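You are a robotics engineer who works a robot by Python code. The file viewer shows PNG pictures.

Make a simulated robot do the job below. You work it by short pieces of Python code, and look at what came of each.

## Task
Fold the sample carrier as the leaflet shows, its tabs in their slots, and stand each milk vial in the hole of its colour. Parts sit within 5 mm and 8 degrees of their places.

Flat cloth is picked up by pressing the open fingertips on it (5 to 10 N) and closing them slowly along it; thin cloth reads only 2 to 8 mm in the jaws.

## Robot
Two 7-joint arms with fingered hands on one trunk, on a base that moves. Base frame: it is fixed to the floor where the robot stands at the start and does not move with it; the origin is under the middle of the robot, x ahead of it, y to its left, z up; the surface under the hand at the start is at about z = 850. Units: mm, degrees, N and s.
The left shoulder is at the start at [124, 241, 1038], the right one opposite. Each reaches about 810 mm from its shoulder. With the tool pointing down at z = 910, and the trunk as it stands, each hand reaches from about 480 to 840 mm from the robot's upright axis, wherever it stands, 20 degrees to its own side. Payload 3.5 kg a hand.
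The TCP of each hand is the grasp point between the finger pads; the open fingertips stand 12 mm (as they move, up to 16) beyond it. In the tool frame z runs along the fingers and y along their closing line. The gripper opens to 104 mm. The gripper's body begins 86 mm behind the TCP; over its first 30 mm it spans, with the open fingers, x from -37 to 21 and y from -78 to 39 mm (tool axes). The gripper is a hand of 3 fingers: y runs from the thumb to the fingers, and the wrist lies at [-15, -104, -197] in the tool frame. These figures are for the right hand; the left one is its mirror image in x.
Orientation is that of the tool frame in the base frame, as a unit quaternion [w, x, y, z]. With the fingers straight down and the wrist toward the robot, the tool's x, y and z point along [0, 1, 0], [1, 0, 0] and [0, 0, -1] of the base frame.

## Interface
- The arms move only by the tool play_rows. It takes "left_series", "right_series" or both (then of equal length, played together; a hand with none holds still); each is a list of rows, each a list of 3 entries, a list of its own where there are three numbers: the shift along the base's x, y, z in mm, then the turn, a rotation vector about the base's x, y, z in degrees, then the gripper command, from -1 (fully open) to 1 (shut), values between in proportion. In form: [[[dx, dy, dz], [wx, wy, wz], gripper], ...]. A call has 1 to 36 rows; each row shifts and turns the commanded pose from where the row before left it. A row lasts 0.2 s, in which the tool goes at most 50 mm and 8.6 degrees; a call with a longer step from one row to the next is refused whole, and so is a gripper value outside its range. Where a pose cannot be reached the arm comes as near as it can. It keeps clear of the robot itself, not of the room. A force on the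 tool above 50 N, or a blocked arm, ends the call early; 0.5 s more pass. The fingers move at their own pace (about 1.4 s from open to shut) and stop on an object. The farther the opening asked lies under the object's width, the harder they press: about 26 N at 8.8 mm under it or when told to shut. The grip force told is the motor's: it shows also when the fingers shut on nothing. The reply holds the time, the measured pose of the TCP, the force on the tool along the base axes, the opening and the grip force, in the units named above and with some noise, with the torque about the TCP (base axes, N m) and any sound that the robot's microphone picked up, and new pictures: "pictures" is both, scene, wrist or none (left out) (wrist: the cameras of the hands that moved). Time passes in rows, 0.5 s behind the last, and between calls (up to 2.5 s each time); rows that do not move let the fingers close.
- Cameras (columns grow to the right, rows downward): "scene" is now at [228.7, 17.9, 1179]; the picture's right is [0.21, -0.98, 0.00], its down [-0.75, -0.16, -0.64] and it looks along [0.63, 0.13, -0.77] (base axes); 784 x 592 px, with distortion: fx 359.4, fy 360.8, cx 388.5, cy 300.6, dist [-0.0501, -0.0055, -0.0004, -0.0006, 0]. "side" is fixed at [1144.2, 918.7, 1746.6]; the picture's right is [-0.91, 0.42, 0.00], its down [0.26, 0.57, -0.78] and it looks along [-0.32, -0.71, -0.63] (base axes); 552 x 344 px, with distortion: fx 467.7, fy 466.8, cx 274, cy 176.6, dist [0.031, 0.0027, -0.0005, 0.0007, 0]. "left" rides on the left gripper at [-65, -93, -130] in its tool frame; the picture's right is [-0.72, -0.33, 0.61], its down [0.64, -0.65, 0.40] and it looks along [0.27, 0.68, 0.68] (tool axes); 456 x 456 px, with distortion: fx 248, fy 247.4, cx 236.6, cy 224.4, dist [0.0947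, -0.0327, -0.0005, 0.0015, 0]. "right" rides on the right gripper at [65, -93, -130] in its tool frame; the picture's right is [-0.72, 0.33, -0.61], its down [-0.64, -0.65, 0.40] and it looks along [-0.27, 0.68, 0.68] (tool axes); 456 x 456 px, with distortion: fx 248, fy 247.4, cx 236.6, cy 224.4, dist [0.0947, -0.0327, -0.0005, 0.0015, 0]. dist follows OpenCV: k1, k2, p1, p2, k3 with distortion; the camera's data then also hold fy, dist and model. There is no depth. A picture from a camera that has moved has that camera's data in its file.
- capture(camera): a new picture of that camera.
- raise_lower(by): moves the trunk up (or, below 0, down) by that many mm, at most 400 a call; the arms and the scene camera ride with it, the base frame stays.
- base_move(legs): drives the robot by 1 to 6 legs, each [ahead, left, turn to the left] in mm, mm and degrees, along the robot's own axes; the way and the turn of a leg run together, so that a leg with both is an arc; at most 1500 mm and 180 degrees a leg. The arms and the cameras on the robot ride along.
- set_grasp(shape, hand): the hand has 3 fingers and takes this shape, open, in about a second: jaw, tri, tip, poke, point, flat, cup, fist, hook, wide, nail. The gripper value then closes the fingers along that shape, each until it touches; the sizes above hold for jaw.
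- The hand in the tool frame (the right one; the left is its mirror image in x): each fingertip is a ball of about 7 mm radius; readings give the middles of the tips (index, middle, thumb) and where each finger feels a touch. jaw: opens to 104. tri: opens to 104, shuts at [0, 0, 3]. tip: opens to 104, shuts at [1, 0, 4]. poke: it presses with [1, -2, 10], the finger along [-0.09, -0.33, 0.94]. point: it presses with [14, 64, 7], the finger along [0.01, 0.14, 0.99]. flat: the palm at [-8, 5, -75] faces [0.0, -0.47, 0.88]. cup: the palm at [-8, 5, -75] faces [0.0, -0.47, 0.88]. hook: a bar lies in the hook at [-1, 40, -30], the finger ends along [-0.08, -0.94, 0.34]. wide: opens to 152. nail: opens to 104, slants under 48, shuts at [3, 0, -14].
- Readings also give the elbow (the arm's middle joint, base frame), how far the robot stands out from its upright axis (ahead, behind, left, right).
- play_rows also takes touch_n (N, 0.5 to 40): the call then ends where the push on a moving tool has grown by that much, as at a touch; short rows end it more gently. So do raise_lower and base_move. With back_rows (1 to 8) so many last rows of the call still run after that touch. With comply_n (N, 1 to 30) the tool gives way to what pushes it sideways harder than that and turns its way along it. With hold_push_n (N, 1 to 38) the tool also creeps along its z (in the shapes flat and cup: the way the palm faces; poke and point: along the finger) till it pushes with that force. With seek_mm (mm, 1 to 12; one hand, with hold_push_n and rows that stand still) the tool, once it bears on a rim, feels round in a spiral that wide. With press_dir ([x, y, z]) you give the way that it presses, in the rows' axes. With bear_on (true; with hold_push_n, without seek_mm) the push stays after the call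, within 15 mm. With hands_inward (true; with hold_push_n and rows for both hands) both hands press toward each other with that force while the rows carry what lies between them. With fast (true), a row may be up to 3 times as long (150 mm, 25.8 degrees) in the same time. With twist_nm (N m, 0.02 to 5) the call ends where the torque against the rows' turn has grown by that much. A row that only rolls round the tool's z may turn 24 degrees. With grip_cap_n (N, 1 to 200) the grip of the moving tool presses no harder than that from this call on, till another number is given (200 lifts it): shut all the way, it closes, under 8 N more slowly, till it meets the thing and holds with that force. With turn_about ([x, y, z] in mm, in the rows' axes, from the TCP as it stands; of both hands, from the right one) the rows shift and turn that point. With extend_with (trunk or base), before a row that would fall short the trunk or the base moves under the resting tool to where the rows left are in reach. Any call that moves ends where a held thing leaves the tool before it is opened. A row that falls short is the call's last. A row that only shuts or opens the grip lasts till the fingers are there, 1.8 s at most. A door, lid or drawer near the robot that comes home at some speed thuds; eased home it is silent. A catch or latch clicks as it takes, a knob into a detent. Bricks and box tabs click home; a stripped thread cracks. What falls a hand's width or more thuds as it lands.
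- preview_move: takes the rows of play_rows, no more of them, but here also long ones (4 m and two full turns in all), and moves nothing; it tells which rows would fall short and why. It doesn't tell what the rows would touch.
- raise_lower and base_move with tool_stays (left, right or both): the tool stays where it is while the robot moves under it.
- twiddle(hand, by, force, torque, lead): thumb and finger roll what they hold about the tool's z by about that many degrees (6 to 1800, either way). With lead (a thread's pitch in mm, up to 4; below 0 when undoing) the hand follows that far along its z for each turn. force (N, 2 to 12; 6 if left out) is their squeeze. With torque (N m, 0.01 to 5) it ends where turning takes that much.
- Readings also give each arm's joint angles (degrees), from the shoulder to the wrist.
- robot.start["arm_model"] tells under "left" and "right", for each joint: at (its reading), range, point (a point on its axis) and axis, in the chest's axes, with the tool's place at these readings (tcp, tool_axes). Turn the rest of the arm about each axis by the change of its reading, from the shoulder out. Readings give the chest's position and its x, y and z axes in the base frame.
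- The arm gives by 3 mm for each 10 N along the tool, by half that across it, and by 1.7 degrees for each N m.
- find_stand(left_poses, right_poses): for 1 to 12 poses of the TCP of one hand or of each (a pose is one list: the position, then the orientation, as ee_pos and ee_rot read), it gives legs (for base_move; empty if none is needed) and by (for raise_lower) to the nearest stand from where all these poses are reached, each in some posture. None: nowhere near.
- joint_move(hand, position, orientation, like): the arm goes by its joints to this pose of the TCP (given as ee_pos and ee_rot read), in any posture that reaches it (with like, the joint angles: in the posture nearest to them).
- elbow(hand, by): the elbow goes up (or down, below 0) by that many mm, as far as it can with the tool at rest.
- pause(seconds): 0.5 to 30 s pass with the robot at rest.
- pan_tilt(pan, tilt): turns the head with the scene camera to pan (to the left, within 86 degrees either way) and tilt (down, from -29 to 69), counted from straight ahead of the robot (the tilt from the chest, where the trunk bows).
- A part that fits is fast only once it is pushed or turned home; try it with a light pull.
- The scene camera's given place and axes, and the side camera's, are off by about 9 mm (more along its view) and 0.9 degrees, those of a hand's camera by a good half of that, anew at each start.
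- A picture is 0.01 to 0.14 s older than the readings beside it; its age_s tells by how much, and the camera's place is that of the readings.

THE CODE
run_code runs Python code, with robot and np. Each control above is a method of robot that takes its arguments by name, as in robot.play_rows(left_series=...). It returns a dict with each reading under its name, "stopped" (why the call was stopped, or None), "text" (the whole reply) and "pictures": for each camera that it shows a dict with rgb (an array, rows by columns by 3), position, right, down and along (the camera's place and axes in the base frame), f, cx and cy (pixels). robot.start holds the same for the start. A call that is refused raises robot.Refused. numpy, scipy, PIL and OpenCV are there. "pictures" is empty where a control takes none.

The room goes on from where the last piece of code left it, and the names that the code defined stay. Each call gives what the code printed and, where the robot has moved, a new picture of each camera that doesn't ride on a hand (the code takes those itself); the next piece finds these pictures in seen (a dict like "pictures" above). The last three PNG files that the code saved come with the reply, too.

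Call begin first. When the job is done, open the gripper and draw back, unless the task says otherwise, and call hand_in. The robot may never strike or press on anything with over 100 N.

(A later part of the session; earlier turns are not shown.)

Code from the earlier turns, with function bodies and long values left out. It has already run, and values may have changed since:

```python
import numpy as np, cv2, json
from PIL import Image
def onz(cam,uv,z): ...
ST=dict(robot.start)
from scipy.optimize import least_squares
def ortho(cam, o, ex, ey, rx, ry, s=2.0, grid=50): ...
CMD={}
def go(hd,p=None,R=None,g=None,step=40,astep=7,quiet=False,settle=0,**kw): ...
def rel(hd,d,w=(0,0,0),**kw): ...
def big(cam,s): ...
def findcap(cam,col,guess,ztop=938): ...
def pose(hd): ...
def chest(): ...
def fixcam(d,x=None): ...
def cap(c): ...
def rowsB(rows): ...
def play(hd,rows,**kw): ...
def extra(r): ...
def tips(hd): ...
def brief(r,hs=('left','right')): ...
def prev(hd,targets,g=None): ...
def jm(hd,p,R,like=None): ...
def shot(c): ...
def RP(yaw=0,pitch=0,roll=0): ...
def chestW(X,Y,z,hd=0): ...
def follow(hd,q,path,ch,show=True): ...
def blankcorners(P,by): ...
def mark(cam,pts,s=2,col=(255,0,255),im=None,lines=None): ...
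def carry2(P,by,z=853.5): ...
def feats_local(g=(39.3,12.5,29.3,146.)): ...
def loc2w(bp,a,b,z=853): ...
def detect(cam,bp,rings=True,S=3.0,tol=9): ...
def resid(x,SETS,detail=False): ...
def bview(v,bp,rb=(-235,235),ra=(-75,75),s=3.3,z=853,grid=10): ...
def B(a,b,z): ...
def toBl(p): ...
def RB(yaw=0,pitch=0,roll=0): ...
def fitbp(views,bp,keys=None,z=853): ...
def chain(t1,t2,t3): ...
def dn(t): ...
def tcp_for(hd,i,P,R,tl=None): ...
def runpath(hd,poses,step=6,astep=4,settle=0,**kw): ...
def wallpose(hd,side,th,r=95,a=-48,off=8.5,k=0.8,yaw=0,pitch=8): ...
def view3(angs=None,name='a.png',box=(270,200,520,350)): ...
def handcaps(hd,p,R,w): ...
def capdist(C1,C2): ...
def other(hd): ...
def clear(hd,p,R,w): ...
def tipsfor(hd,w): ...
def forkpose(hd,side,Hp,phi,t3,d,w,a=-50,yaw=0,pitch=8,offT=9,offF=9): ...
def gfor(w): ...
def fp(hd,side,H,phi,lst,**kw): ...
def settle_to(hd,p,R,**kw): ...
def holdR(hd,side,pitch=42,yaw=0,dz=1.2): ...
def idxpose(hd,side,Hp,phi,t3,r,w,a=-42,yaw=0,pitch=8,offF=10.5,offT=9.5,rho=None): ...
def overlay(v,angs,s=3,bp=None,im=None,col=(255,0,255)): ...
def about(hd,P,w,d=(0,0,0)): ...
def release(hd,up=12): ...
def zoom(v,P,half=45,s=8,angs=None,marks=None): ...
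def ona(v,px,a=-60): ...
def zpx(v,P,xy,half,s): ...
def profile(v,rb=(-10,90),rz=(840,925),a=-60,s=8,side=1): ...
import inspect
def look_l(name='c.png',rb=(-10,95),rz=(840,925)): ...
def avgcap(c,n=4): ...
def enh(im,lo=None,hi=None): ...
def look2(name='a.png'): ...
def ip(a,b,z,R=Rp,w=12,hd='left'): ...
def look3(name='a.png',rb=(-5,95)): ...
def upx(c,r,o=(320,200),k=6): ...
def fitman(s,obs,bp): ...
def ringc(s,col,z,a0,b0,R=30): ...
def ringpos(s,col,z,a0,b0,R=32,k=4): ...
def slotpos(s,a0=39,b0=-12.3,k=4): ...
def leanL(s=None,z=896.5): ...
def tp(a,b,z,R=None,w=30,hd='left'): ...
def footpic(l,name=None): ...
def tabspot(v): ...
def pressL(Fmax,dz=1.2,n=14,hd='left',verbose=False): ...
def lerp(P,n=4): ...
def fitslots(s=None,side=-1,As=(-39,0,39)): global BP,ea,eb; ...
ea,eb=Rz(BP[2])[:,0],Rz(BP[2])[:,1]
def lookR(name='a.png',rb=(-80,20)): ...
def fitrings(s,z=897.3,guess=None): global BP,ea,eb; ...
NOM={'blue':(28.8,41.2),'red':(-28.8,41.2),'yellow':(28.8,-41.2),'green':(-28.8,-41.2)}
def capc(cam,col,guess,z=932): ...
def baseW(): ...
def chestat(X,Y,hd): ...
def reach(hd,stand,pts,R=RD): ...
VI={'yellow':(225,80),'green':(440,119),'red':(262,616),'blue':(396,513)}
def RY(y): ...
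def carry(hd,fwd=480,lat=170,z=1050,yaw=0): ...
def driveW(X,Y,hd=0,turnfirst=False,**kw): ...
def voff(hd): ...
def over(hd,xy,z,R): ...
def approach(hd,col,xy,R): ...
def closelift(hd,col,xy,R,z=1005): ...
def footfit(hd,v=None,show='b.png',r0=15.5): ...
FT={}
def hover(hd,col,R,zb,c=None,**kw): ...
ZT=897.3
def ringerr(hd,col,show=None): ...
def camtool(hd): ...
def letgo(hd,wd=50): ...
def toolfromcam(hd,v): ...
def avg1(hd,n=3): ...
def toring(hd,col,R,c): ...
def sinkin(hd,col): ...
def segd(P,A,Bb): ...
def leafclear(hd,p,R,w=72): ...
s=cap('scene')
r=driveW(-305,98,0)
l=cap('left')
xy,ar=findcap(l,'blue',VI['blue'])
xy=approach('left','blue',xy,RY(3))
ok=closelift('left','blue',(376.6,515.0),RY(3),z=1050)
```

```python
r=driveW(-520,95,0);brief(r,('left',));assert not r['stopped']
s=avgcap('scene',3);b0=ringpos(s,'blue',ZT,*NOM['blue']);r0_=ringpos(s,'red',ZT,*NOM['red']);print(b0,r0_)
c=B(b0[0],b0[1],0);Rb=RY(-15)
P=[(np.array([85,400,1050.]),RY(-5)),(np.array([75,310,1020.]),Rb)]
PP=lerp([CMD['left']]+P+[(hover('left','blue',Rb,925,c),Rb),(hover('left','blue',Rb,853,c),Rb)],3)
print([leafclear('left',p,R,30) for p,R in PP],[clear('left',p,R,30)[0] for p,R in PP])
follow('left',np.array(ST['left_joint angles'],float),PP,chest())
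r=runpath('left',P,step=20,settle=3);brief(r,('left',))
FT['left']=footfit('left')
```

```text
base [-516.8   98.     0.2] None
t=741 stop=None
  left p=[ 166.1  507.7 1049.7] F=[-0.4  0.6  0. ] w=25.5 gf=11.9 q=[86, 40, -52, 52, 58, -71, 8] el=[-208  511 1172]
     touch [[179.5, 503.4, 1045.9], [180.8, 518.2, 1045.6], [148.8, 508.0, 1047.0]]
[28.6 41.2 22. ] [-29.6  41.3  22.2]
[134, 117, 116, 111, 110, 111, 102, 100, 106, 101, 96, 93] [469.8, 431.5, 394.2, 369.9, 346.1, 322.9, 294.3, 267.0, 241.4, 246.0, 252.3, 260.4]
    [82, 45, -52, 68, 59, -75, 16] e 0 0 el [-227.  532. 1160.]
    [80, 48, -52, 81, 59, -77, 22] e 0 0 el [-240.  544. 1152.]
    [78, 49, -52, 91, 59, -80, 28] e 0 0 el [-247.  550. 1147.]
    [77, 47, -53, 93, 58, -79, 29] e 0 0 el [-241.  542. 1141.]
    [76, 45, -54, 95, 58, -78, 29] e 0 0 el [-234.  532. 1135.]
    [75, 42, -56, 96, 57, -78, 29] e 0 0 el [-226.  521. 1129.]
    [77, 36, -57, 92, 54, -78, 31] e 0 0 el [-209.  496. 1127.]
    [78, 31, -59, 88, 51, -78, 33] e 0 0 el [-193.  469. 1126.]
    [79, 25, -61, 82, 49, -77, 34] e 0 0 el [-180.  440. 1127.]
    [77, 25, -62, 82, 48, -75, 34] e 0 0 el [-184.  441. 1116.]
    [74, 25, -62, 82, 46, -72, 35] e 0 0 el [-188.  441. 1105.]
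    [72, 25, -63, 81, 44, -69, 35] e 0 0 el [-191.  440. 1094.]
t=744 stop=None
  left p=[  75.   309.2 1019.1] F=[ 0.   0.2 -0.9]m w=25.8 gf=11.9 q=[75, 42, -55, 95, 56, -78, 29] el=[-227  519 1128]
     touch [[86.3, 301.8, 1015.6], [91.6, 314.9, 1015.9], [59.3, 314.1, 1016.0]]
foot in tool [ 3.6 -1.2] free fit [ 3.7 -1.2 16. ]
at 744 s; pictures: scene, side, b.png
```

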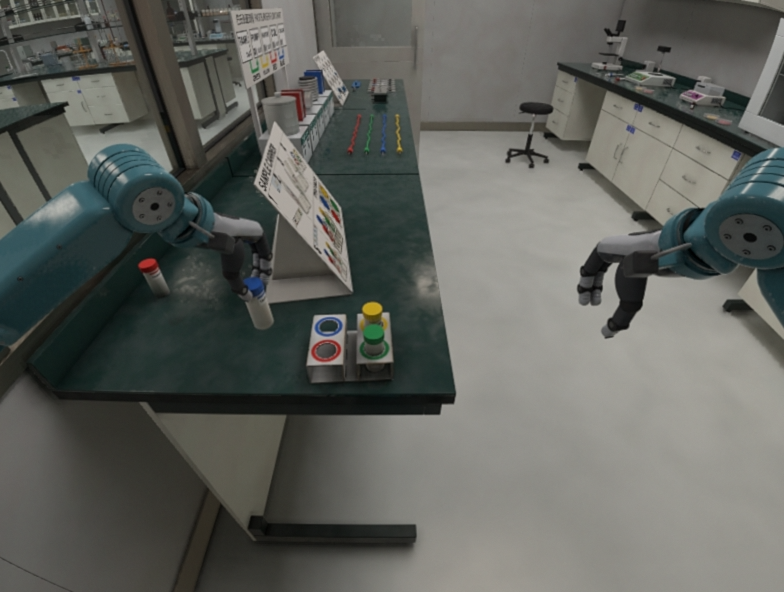

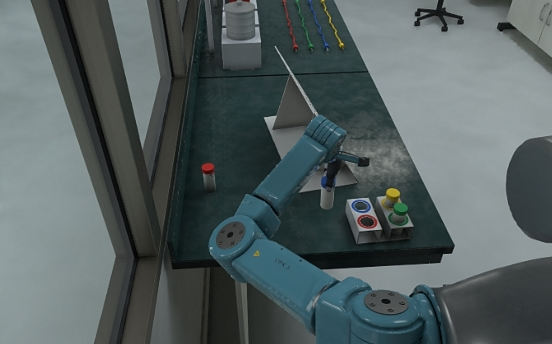

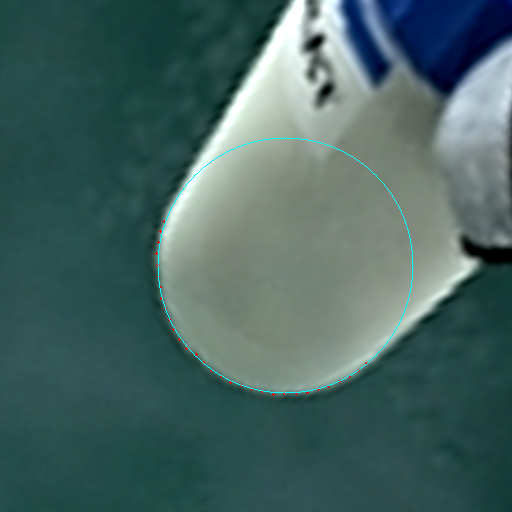

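```python
_ringpos0=ringpos
def ringarc(v,col,z,a0,b0,R=36,k=6):
    im=ortho(v,B(0,0,z),ea,eb,(a0-R,a0+R),(b0-R,b0+R),s=k,grid=0).astype(np.float32)
    r_,g_,b_=im[...,0],im[...,1],im[...,2]
    cc={'blue':b_-r_,'red':r_-g_,'green':g_-r_,'yellow':(r_+g_)/2-b_}[col].copy()
    cd=toBl(v['position'])[:2]-[a0,b0];an0=np.arctan2(cd[1],cd[0]);c=np.array([a0,b0],float)
    for it in range(3):
        pts=[]
        for an in an0+np.radians(np.arange(-95,96,5)):
            rr=np.arange(15,29,0.2);A=c[0]+rr*np.cos(an);Bq=c[1]+rr*np.sin(an)
            val=cv2.remap(cc,((A-a0+R)*k).astype(np.float32)[None],((b0+R-Bq)*k).astype(np.float32)[None],cv2.INTER_LINEAR)[0]
            wv=np.clip(val-0.5*val.max(),0,None)
            if val.max()>20: rm=(wv*rr).sum()/wv.sum();pts.append(c+rm*np.array([np.cos(an),np.sin(an)]))
        pts=np.array(pts);c=least_squares(lambda x:np.hypot(*(pts-x).T)-22.25,c,loss='cauchy',f_scale=0.5).x
    return np.r_[c,22.25]
exec(inspect.getsource(ringerr).replace("rp=ringpos(v,col","rp=ringarc(v,col"))
toring('left','blue',Rb,c)
```

```text
t=748 stop=None
  left p=[109.2 208.2 994.7] F=[-0.3  0.  -0.7]m w=26.1 gf=12.3 q=[77, 24, -60, 82, 47, -76, 34] el=[-181  438 1120]
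     touch [[121.2, 200.6, 990.5], [126.4, 215.5, 990.9], [92.0, 214.6, 991.2]]
ring [26.4 41.4 22.2] foot z 912.1 err [-1.9  0.3]
ring [27.9 40.5 22.2] foot z 902.2 err [-0.8  0.6]
ring [27.6 42.  22.2] foot z 902.2 err [ 0.1 -0.4]
at 751 s; pictures: scene, side, a.png
```

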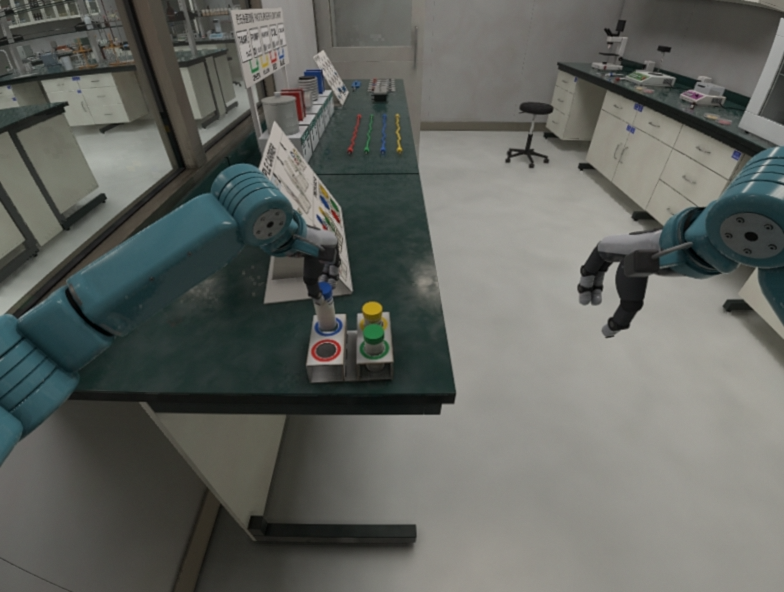

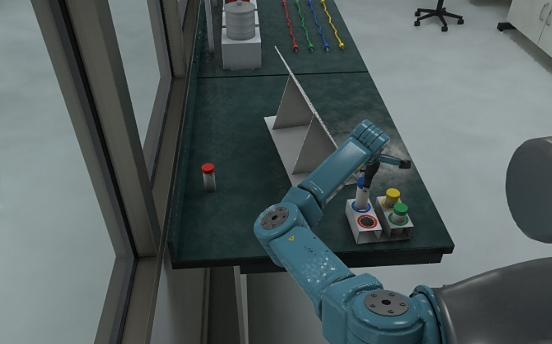

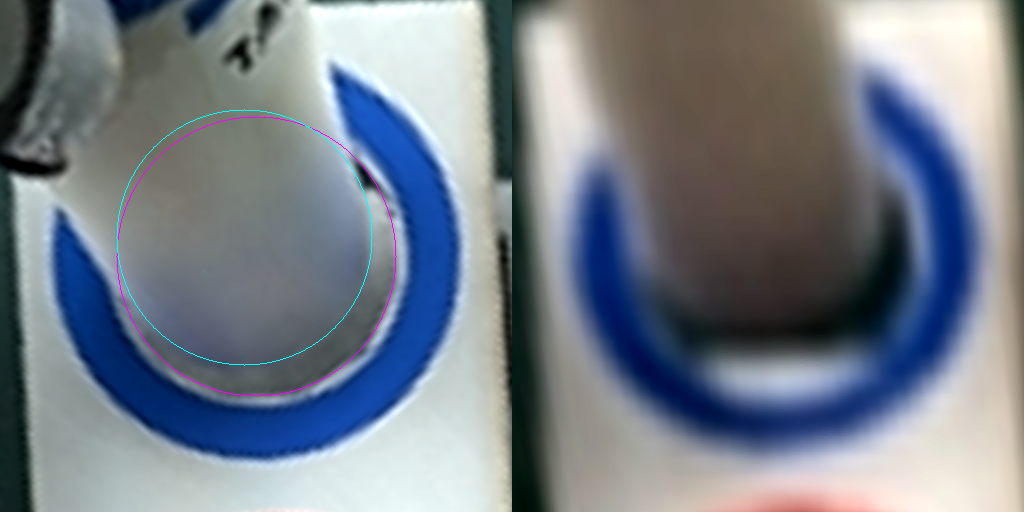

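```python
print(sinkin('left','blue'))
```

```text
t=753 stop=None
  left p=[109.1 209.5 972.9] F=[-0.1 -0.2 -0.5]m w=26.4 gf=12.6 q=[76, 25, -62, 83, 46, -74, 35] el=[-184  441 1106]
     touch [[120.9, 202.5, 968.9], [126.0, 216.0, 970.1], [92.5, 214.3, 969.7]]
ring [27.5 41.2 22.2] foot z 890.3 err [-0.1  0.1]
t=757 stop=stopped in row 8 (left hand): the force on the tool changed by as much as was asked; the commanded pose now lies on the row's line, as far along as the tool got
  left p=[107.8 206.6 934.1] F=[0.6 0.  1.1] w=26.3 gf=11.7 q=[72, 24, -63, 81, 44, -70, 35] el=[-193  438 1092]
     touch [[120.0, 199.3, 929.7], [125.2, 213.4, 930.3], [91.9, 212.6, 931.3]]
t=758 stop=None
  left p=[107.9 206.7 934.1] F=[-0.  -0.1  0.5]m w=26.3 gf=11.9 q=[72, 24, -63, 81, 44, -70, 35] el=[-193  438 1092]
     touch [[119.1, 199.3, 929.7], [125.0, 213.5, 931.9], [91.8, 211.9, 931.7]]
foot z 851.9
True
at 758 s; pictures: scene, side, b.png, a.png
```

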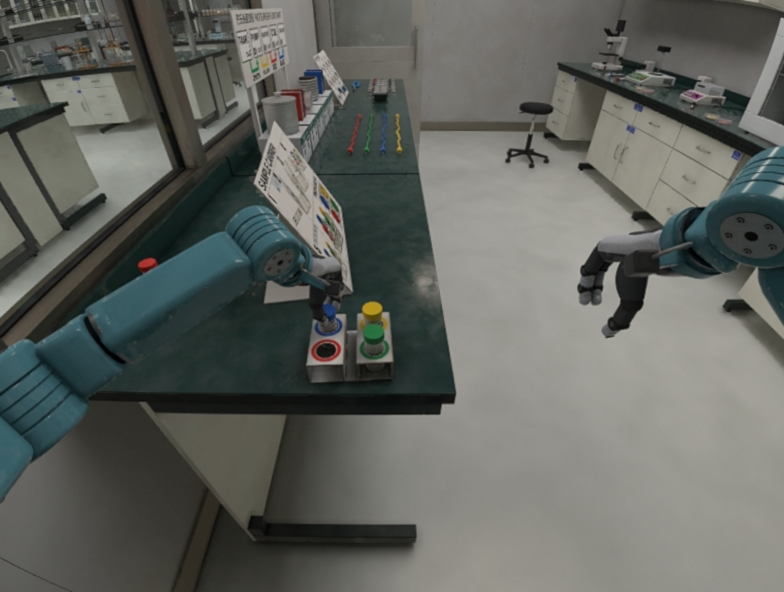

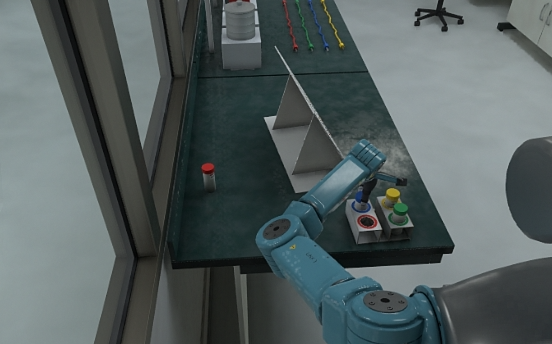

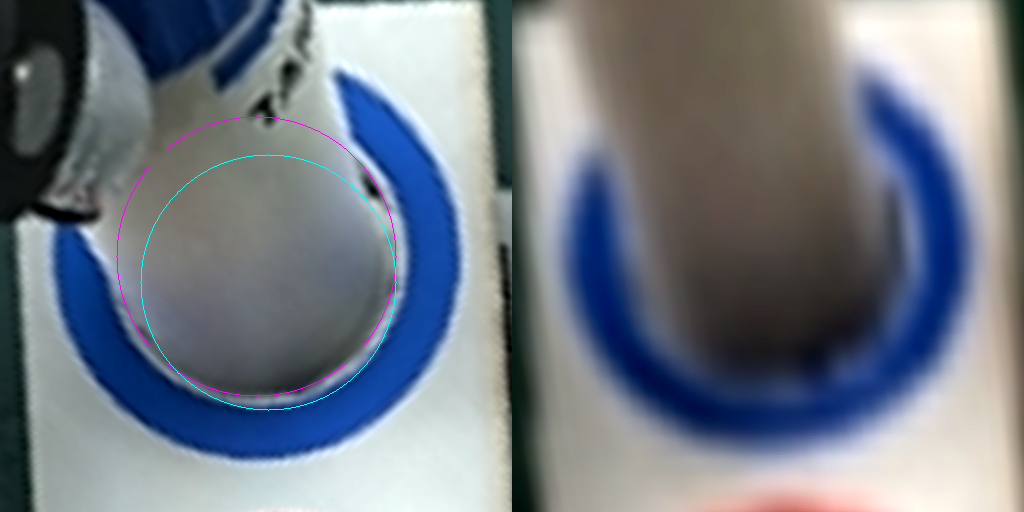

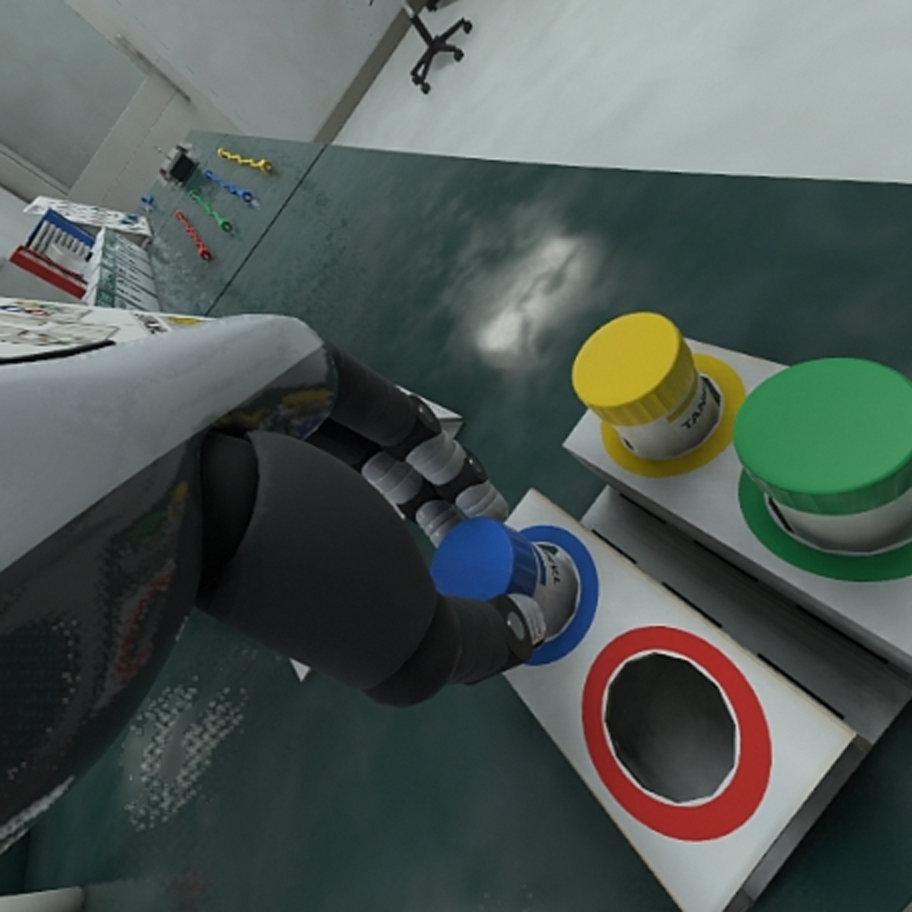

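```python
letgo('left',48)
P=[(np.array([70,320,1030.]),RY(-5),gfor(68)),(np.array([110,560,1020.]),RY(10))]
PP=lerp([CMD['left']]+[p[:2] for p in P],3)
print([leafclear('left',p,R,70) for p,R in PP])
ok,q=follow('left',np.array(ST['left_joint angles'],float),PP,chest())
follow('left',q,[(np.array([257,613,1010.]),RY(10)),(np.array([257,613,932.]),RY(10))],chestat(-400,100,0))
s=avgcap('scene',2);VI['red']=tuple(capc(s,'red',(255,615)));print(VI['red'])
Image.fromarray(enh(cv2.resize(s['rgb'][280:400,280:420],None,fx=6,fy=6,interpolation=cv2.INTER_CUBIC),10,200)).save('b.png')
```

```text
t=760 stop=None
  left p=[107.9 206.7 934. ] F=[-0.1 -0.1  0. ]m w=47.3 gf=0.1 q=[72, 24, -63, 81, 44, -70, 35] el=[-193  438 1092]
t=762 stop=None
  left p=[ 108.2  207.9 1007.5] F=[-0.4  0.6  0.2]m w=47.3 gf=0.0 q=[78, 24, -59, 83, 48, -78, 34] el=[-179  440 1124]
[93, 93, 105, 115, 164, 228]
    [77, 30, -58, 89, 49, -81, 37] e 0 0 el [-192.  467. 1123.]
    [76, 36, -56, 95, 50, -83, 38] e 0 0 el [-208.  495. 1125.]
    [75, 42, -54, 99, 51, -84, 40] e 0 0 el [-226.  521. 1128.]
    [74, 49, -51, 93, 54, -80, 34] e 0 0 el [-250.  549. 1133.]
    [74, 53, -50, 84, 56, -76, 27] e 0 0 el [-265.  564. 1139.]
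    [75, 54, -48, 70, 58, -72, 18] e 0 0 el [-266.  567. 1147.]
    [82, 46, -48, 45, 60, -66, 1] e 0 0 el [-116.  542. 1160.]
    [74, 45, -48, 42, 61, -56, 0] e 0 0 el [-118.  535. 1128.]
(np.float64(464.79260859981736), np.float64(239.49286985259712))
at 762 s; pictures: scene, side, b.png
```

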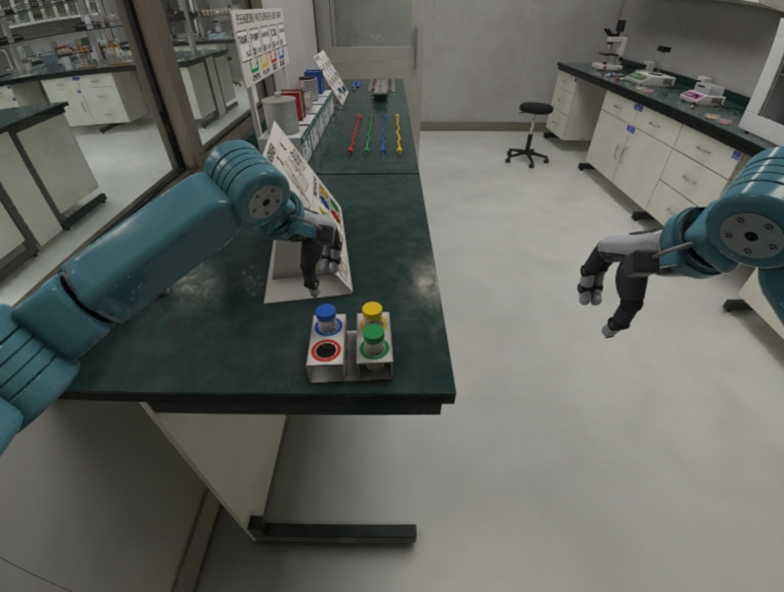

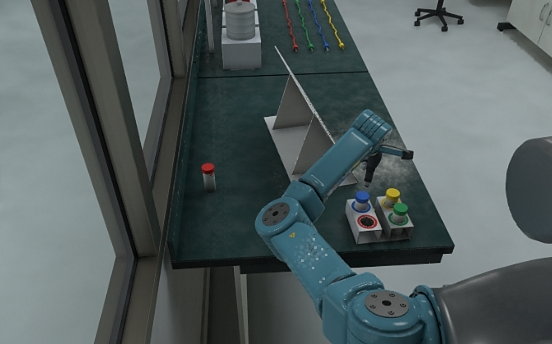

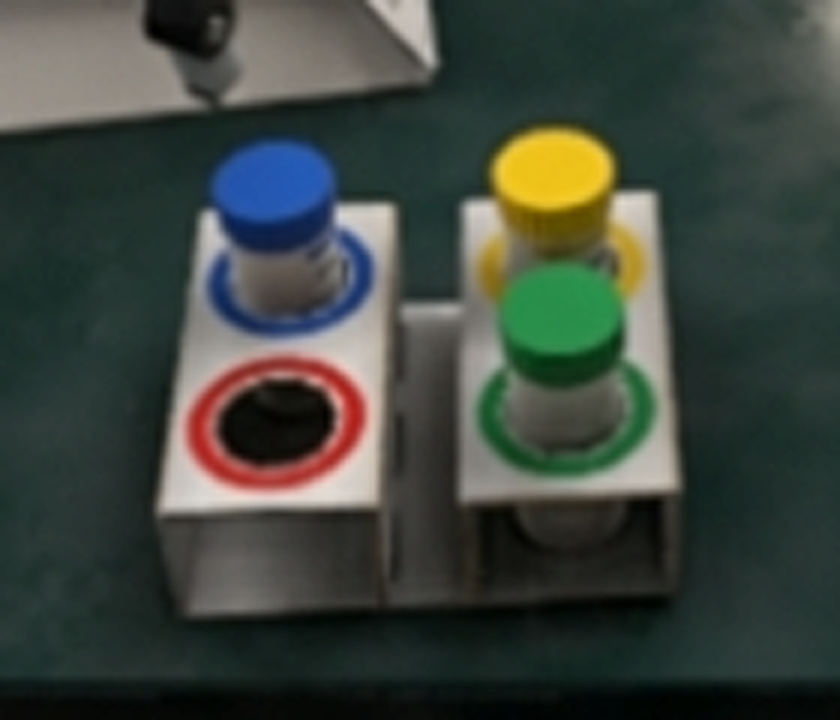

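```python
VI['red']=(256,614)
r=runpath('left',P,step=25,settle=1);brief(r,('left',))
r=driveW(-400,100,0);brief(r,('left',));assert not r['stopped']
l=cap('left');Image.fromarray(big(l,2)).save('a.png')
s=cap('scene');print(capc(s,'red',VI['red']))
try: xy,ar=findcap(l,'red',VI['red']);print(xy,ar)
except Exception as e: print(e)
```

```text
t=766 stop=None
  left p=[ 110.   562.5 1019.8] F=[1.1 1.3 0.4] w=67.3 gf=0.0 q=[76, 54, -48, 69, 58, -72, 18] el=[-267  568 1148]
base [-400.4   96.     0.6] None
t=768 stop=None
  left p=[ 228.6  563.2 1019.9] F=[ 0.2 -0.2  0.8] w=67.3 gf=0.2 q=[76, 54, -48, 69, 58, -72, 18] el=[-150  569 1146]
[254.9 615.1]
[258. 618.] 0.9743973556543549
at 767 s; pictures: scene, side, a.png
```

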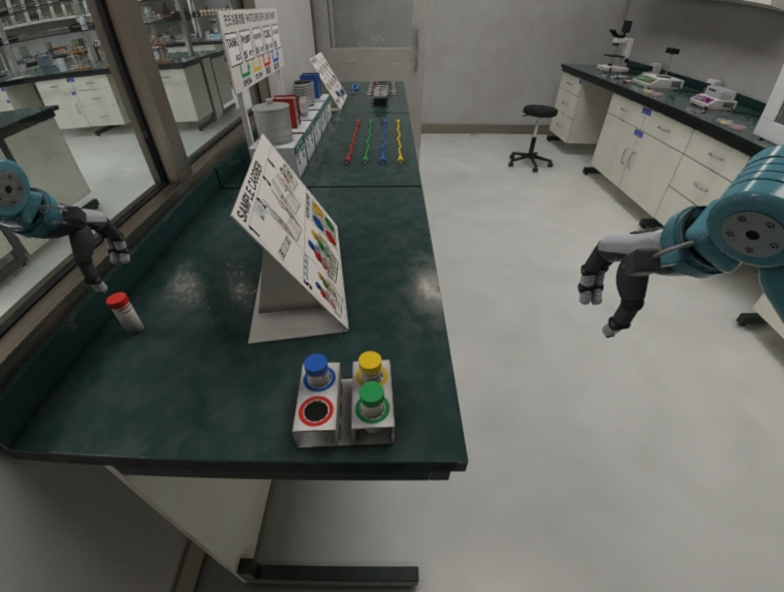

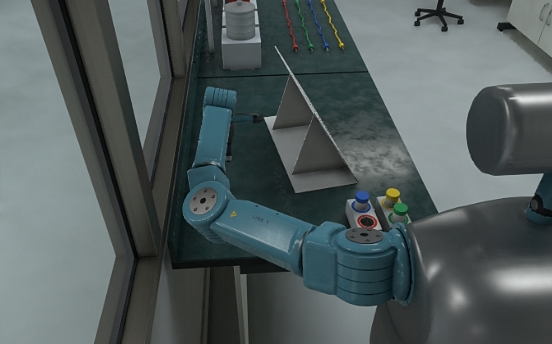

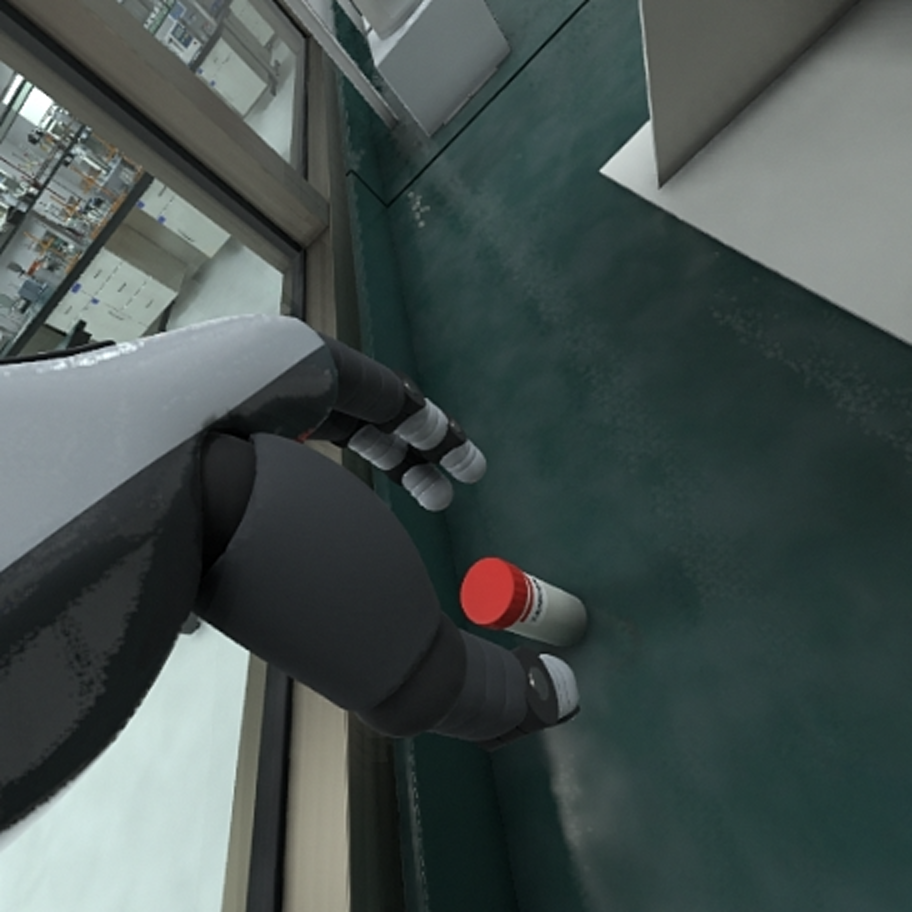

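```python
print('backsplash foot',onz(l,(245,380),850).round(),onz(l,(195,103),850).round())
r=go('left',over('left',xy,1010,RY(10)),RY(10),step=8,settle=1,touch_n=4)
if not r['stopped']: xy=approach('left','red',xy,RY(10))
```

```text
backsplash foot [202. 695. 850.] [945. 692. 850.]
t=770 stop=None
  left p=[ 259.5  616.6 1009.9] F=[0.5 0.1 0.9] w=67.3 gf=0.0 q=[83, 45, -47, 41, 59, -65, -1] el=[-112  536 1165]
975 [261.1 617.6 974.8] [259.5 618.4] 0.97
955 [261.  618.  954.7] [257.1 618.5] 0.96
t=775 stop=None
  left p=[259.  617.3 932.4] F=[ 0.1 -0.1  0.3]m w=67.4 gf=0.1 q=[75, 43, -46, 38, 60, -56, -4] el=[-113  530 1128]
cap [256.3 616.8] 0.95 in tool [-0.1 -2.7  0. ]
at 775 s; pictures: scene, side, a.png
```

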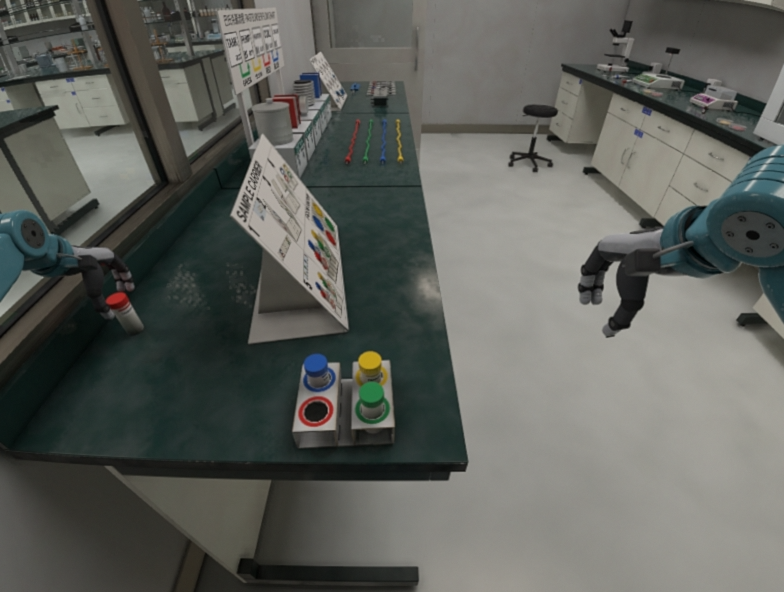

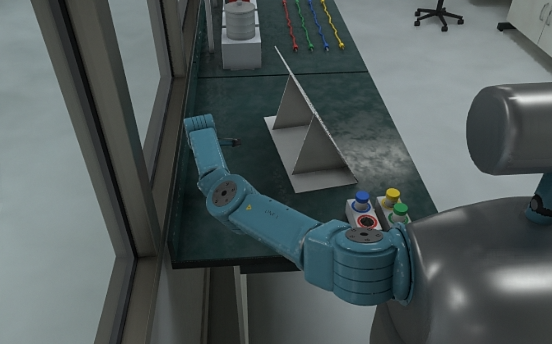

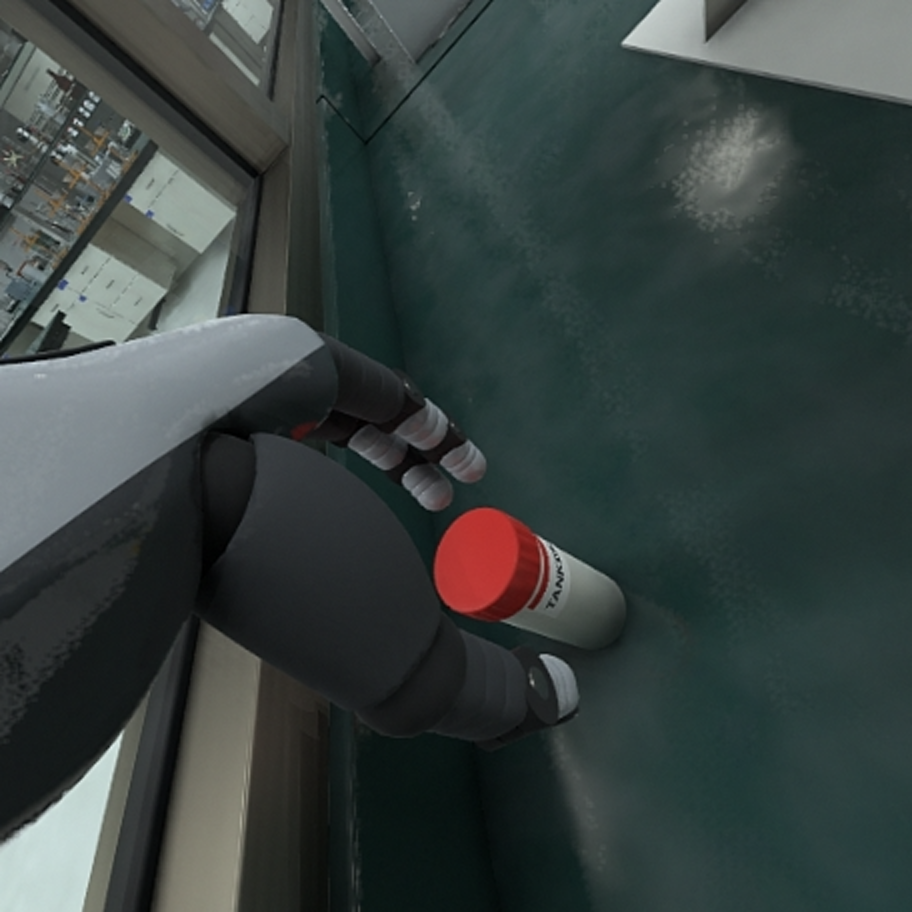

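```python
ok=closelift('left','red',(256.7,617.4),RY(10),z=1030)
if ok:
    FT['left']=footfit('left')
    r=go('left',np.array([250,540,1040.]),RY(5),step=20,quiet=True)
    r=driveW(-530,90,0);brief(r,('left',))
```

```text
t=779 stop=None
  left p=[261.2 616.7 931.9] F=[ 0.  -0.   0.2]m w=28.2 gf=7.7 q=[75, 43, -46, 38, 60, -56, -4] el=[-113  531 1130]
     touch [[276.7, 616.4, 927.9], [274.9, 627.7, 928.0], [244.2, 615.8, 929.3]]
tips z [928.5 927.4 928.4]
t=782 stop=None
  left p=[ 260.2  614.3 1030. ] F=[ 0.2  0.1 -0.5]m w=25.9 gf=12.2 q=[85, 44, -45, 42, 58, -68, -2] el=[-109  535 1169]
     touch [[275.1, 613.3, 1026.2], [274.8, 626.5, 1026.5], [243.1, 613.3, 1026.6]]
foot in tool [ 3.9 -0.7] free fit [ 4.  -0.5 16.2]
base [-530.5   90.7    0.5] None
t=785 stop=None
  left p=[ 121.3  535.5 1040.5] F=[0.7 0.2 0. ] w=26.4 gf=12.2 q=[80, 48, -48, 62, 58, -73, 10] el=[-255  544 1155]
     touch [[135.8, 532.7, 1036.2], [136.5, 546.5, 1037.6], [105.1, 534.9, 1037.1]]
at 785 s; pictures: scene, side, a.png, b.png
```

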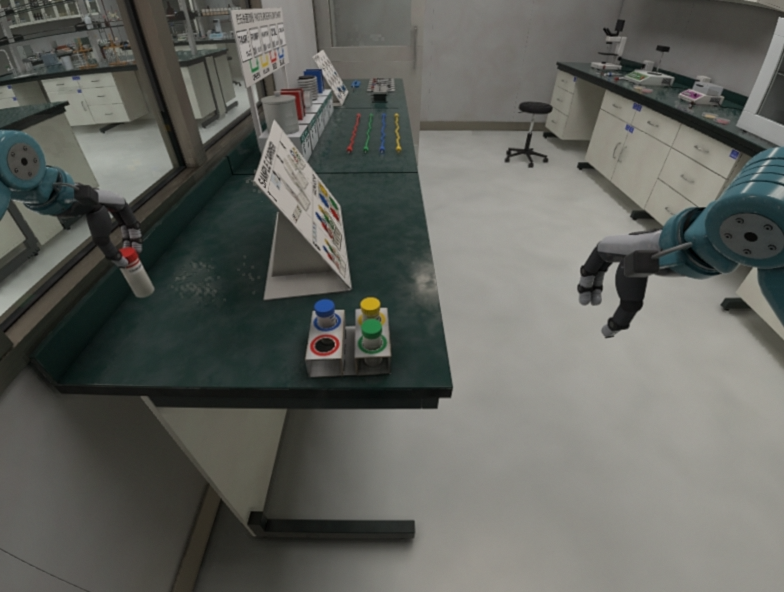

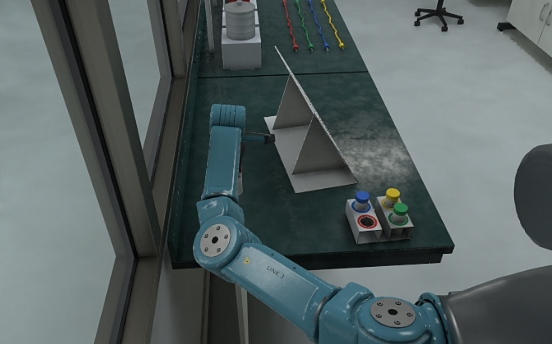

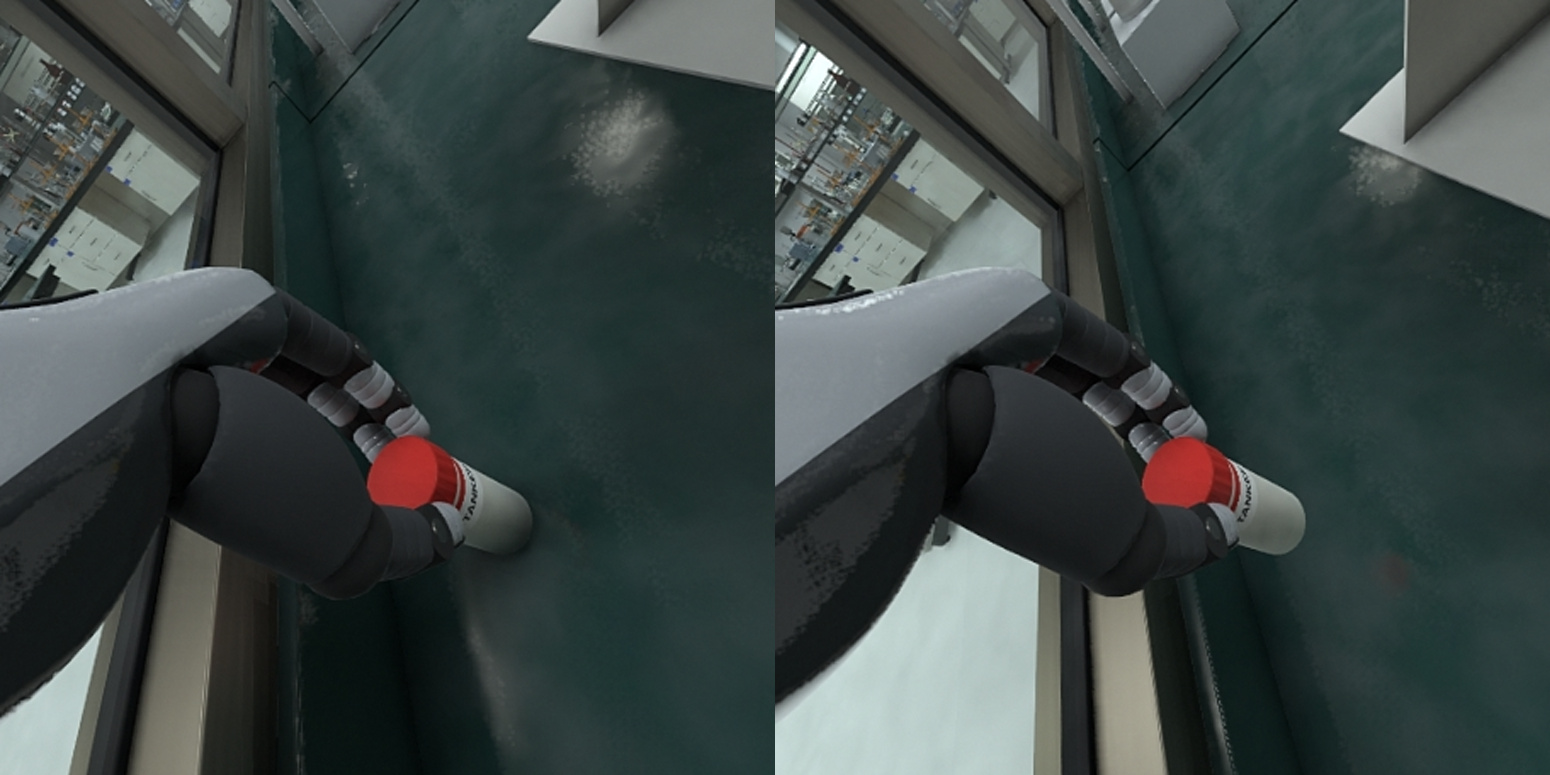

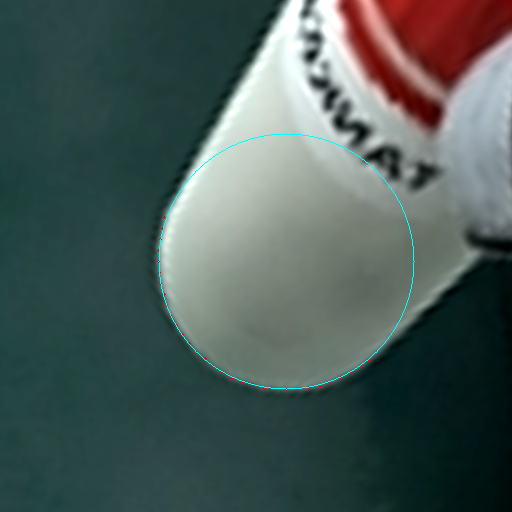

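```python
s=avgcap('scene',3);r0_=ringpos(s,'red',ZT,*NOM['red']);print(r0_)
c=B(r0_[0],r0_[1],0);Rb=RY(-35)
P=[(np.array([80,420,1035.]),RY(-10)),(np.array([50,330,1015.]),Rb)]
PP=lerp([CMD['left']]+P+[(hover('left','red',Rb,925,c),Rb),(hover('left','red',Rb,853,c),Rb)],2)
print([leafclear('left',p,R,30) for p,R in PP])
ok,q=follow('left',np.array(ST['left_joint angles'],float),PP,chest())
r=runpath('left',P,step=20,settle=5);brief(r,('left',))
FT['left']=footfit('left')
if abs(FT['left'][0]-3.9)<3 and abs(FT['left'][1]+0.7)<2: toring('left','red',Rb,c)
```

```text
[-29.6  41.4  22.1]
[158, 133, 132, 138, 144, 167, 162, 157]
    [76, 50, -48, 76, 60, -75, 14] e 0 0 el [-262.  550. 1145.]
    [74, 50, -48, 86, 62, -76, 17] e 0 0 el [-265.  550. 1137.]
    [72, 48, -48, 90, 67, -75, 9] e 0 0 el [-263.  545. 1128.]
    [71, 46, -49, 92, 71, -74, 1] e 0 0 el [-256.  535. 1120.]
    [73, 39, -52, 94, 65, -75, 9] e 0 0 el [-233.  505. 1114.]
    [74, 31, -55, 93, 59, -76, 16] e 0 0 el [-210.  467. 1110.]
    [70, 31, -57, 92, 57, -72, 16] e 0 0 el [-218.  468. 1093.]
    [67, 31, -58, 91, 54, -68, 15] e 0 0 el [-225.  468. 1077.]
t=789 stop=None
  left p=[  46.5  328.8 1013.9] F=[ 0.  -0.  -0.8]m w=25.1 gf=11.9 q=[71, 46, -49, 92, 71, -74, 1] el=[-256  535 1121]
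     touch [[55.5, 317.5, 1009.9], [65.3, 326.2, 1009.9], [33.4, 340.0, 1011.4]]
foot in tool [ 5.1 -0.2] free fit [ 5.2 -0.2 16. ]
t=793 stop=None
  left p=[ 49.3 203.6 994.2] F=[-0.3 -0.4 -0.8]m w=27.1 gf=11.9 q=[72, 30, -55, 92, 58, -75, 15] el=[-218  465 1103]
     touch [[58.9, 192.8, 990.2], [69.0, 201.5, 991.1], [36.6, 215.7, 992.5]]
ring [-30.2  42.1  22.2] foot z 912.8 err [-0.7  1.6]
ring [-30.   42.7  22.2] foot z 902.6 err [ 0.  -0.5]
at 795 s; pictures: scene, side, b.png, a.png
```

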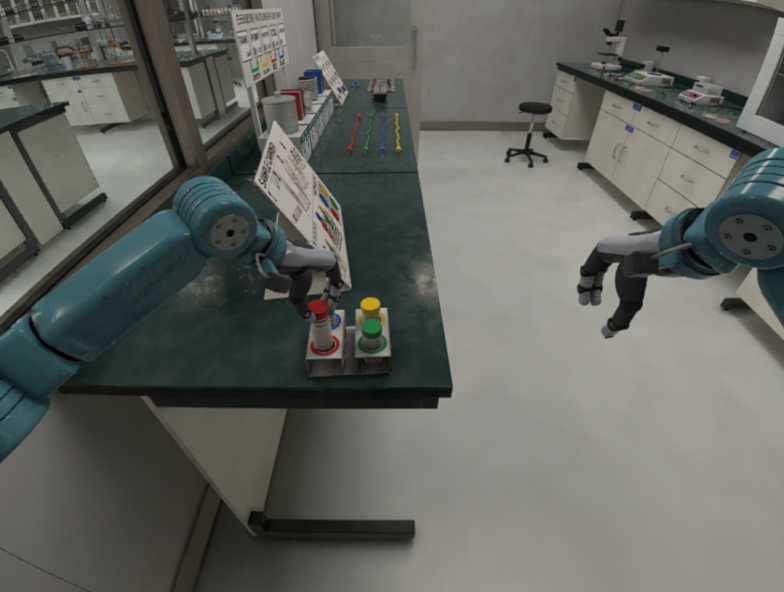

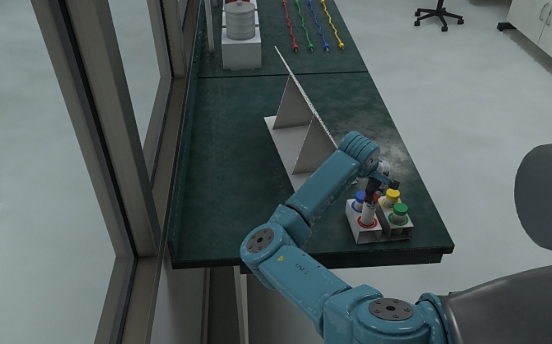

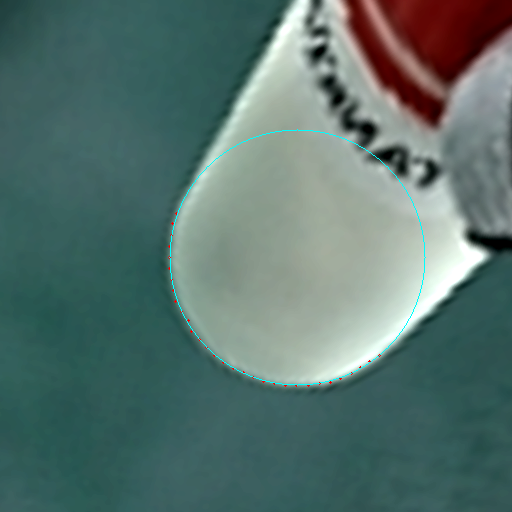

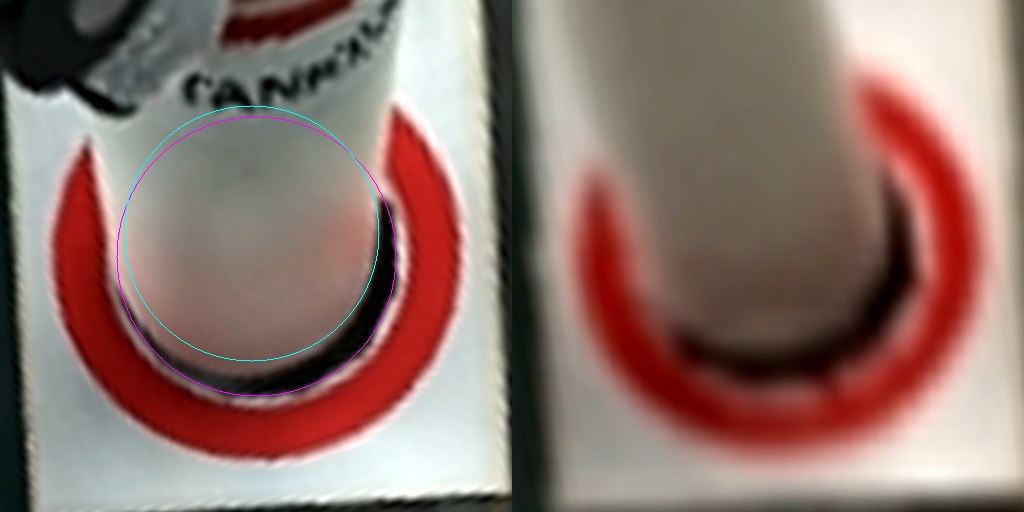

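```python
r=rel('left',[1.0,-1.2,0],step=0.7,settle=3,quiet=True)
e,z=ringerr('left','red','c.png')
print(sinkin('left','red'))
```

```text
ring [-29.8  42.8  22.2] foot z 901.6 err [-1.2  0.7]
t=798 stop=None
  left p=[ 48.3 204.4 971.3] F=[-0.2  0.1 -0.5]m w=26.8 gf=12.2 q=[70, 30, -56, 92, 57, -73, 15] el=[-219  467 1089]
     touch [[57.4, 194.3, 967.5], [66.3, 202.7, 967.4], [36.0, 216.6, 968.3]]
ring [-30.9  41.9  22.2] foot z 888.8 err [-1.5  0.8]
t=802 stop=stopped in row 9 (left hand): the force on the tool changed by as much as was asked; the commanded pose now lies on the row's line, as far along as the tool got
  left p=[ 50.1 204.3 935.7] F=[ 0.2 -0.3  0.5] w=27.1 gf=12.4 q=[67, 31, -58, 91, 55, -68, 14] el=[-224  468 1077]
     touch [[59.3, 194.0, 932.5], [68.3, 202.7, 932.1], [36.9, 216.5, 933.7]]
t=803 stop=None
  left p=[ 50.  204.1 935.6] F=[-0.1  0.   0.7]m w=27.2 gf=11.7 q=[67, 31, -58, 91, 55, -68, 14] el=[-224  468 1077]
     touch [[59.8, 193.5, 931.1], [68.3, 202.4, 932.2], [36.6, 215.8, 931.5]]
foot z 853.7
True
at 803 s; pictures: scene, side, c.png, b.png, a.png
```

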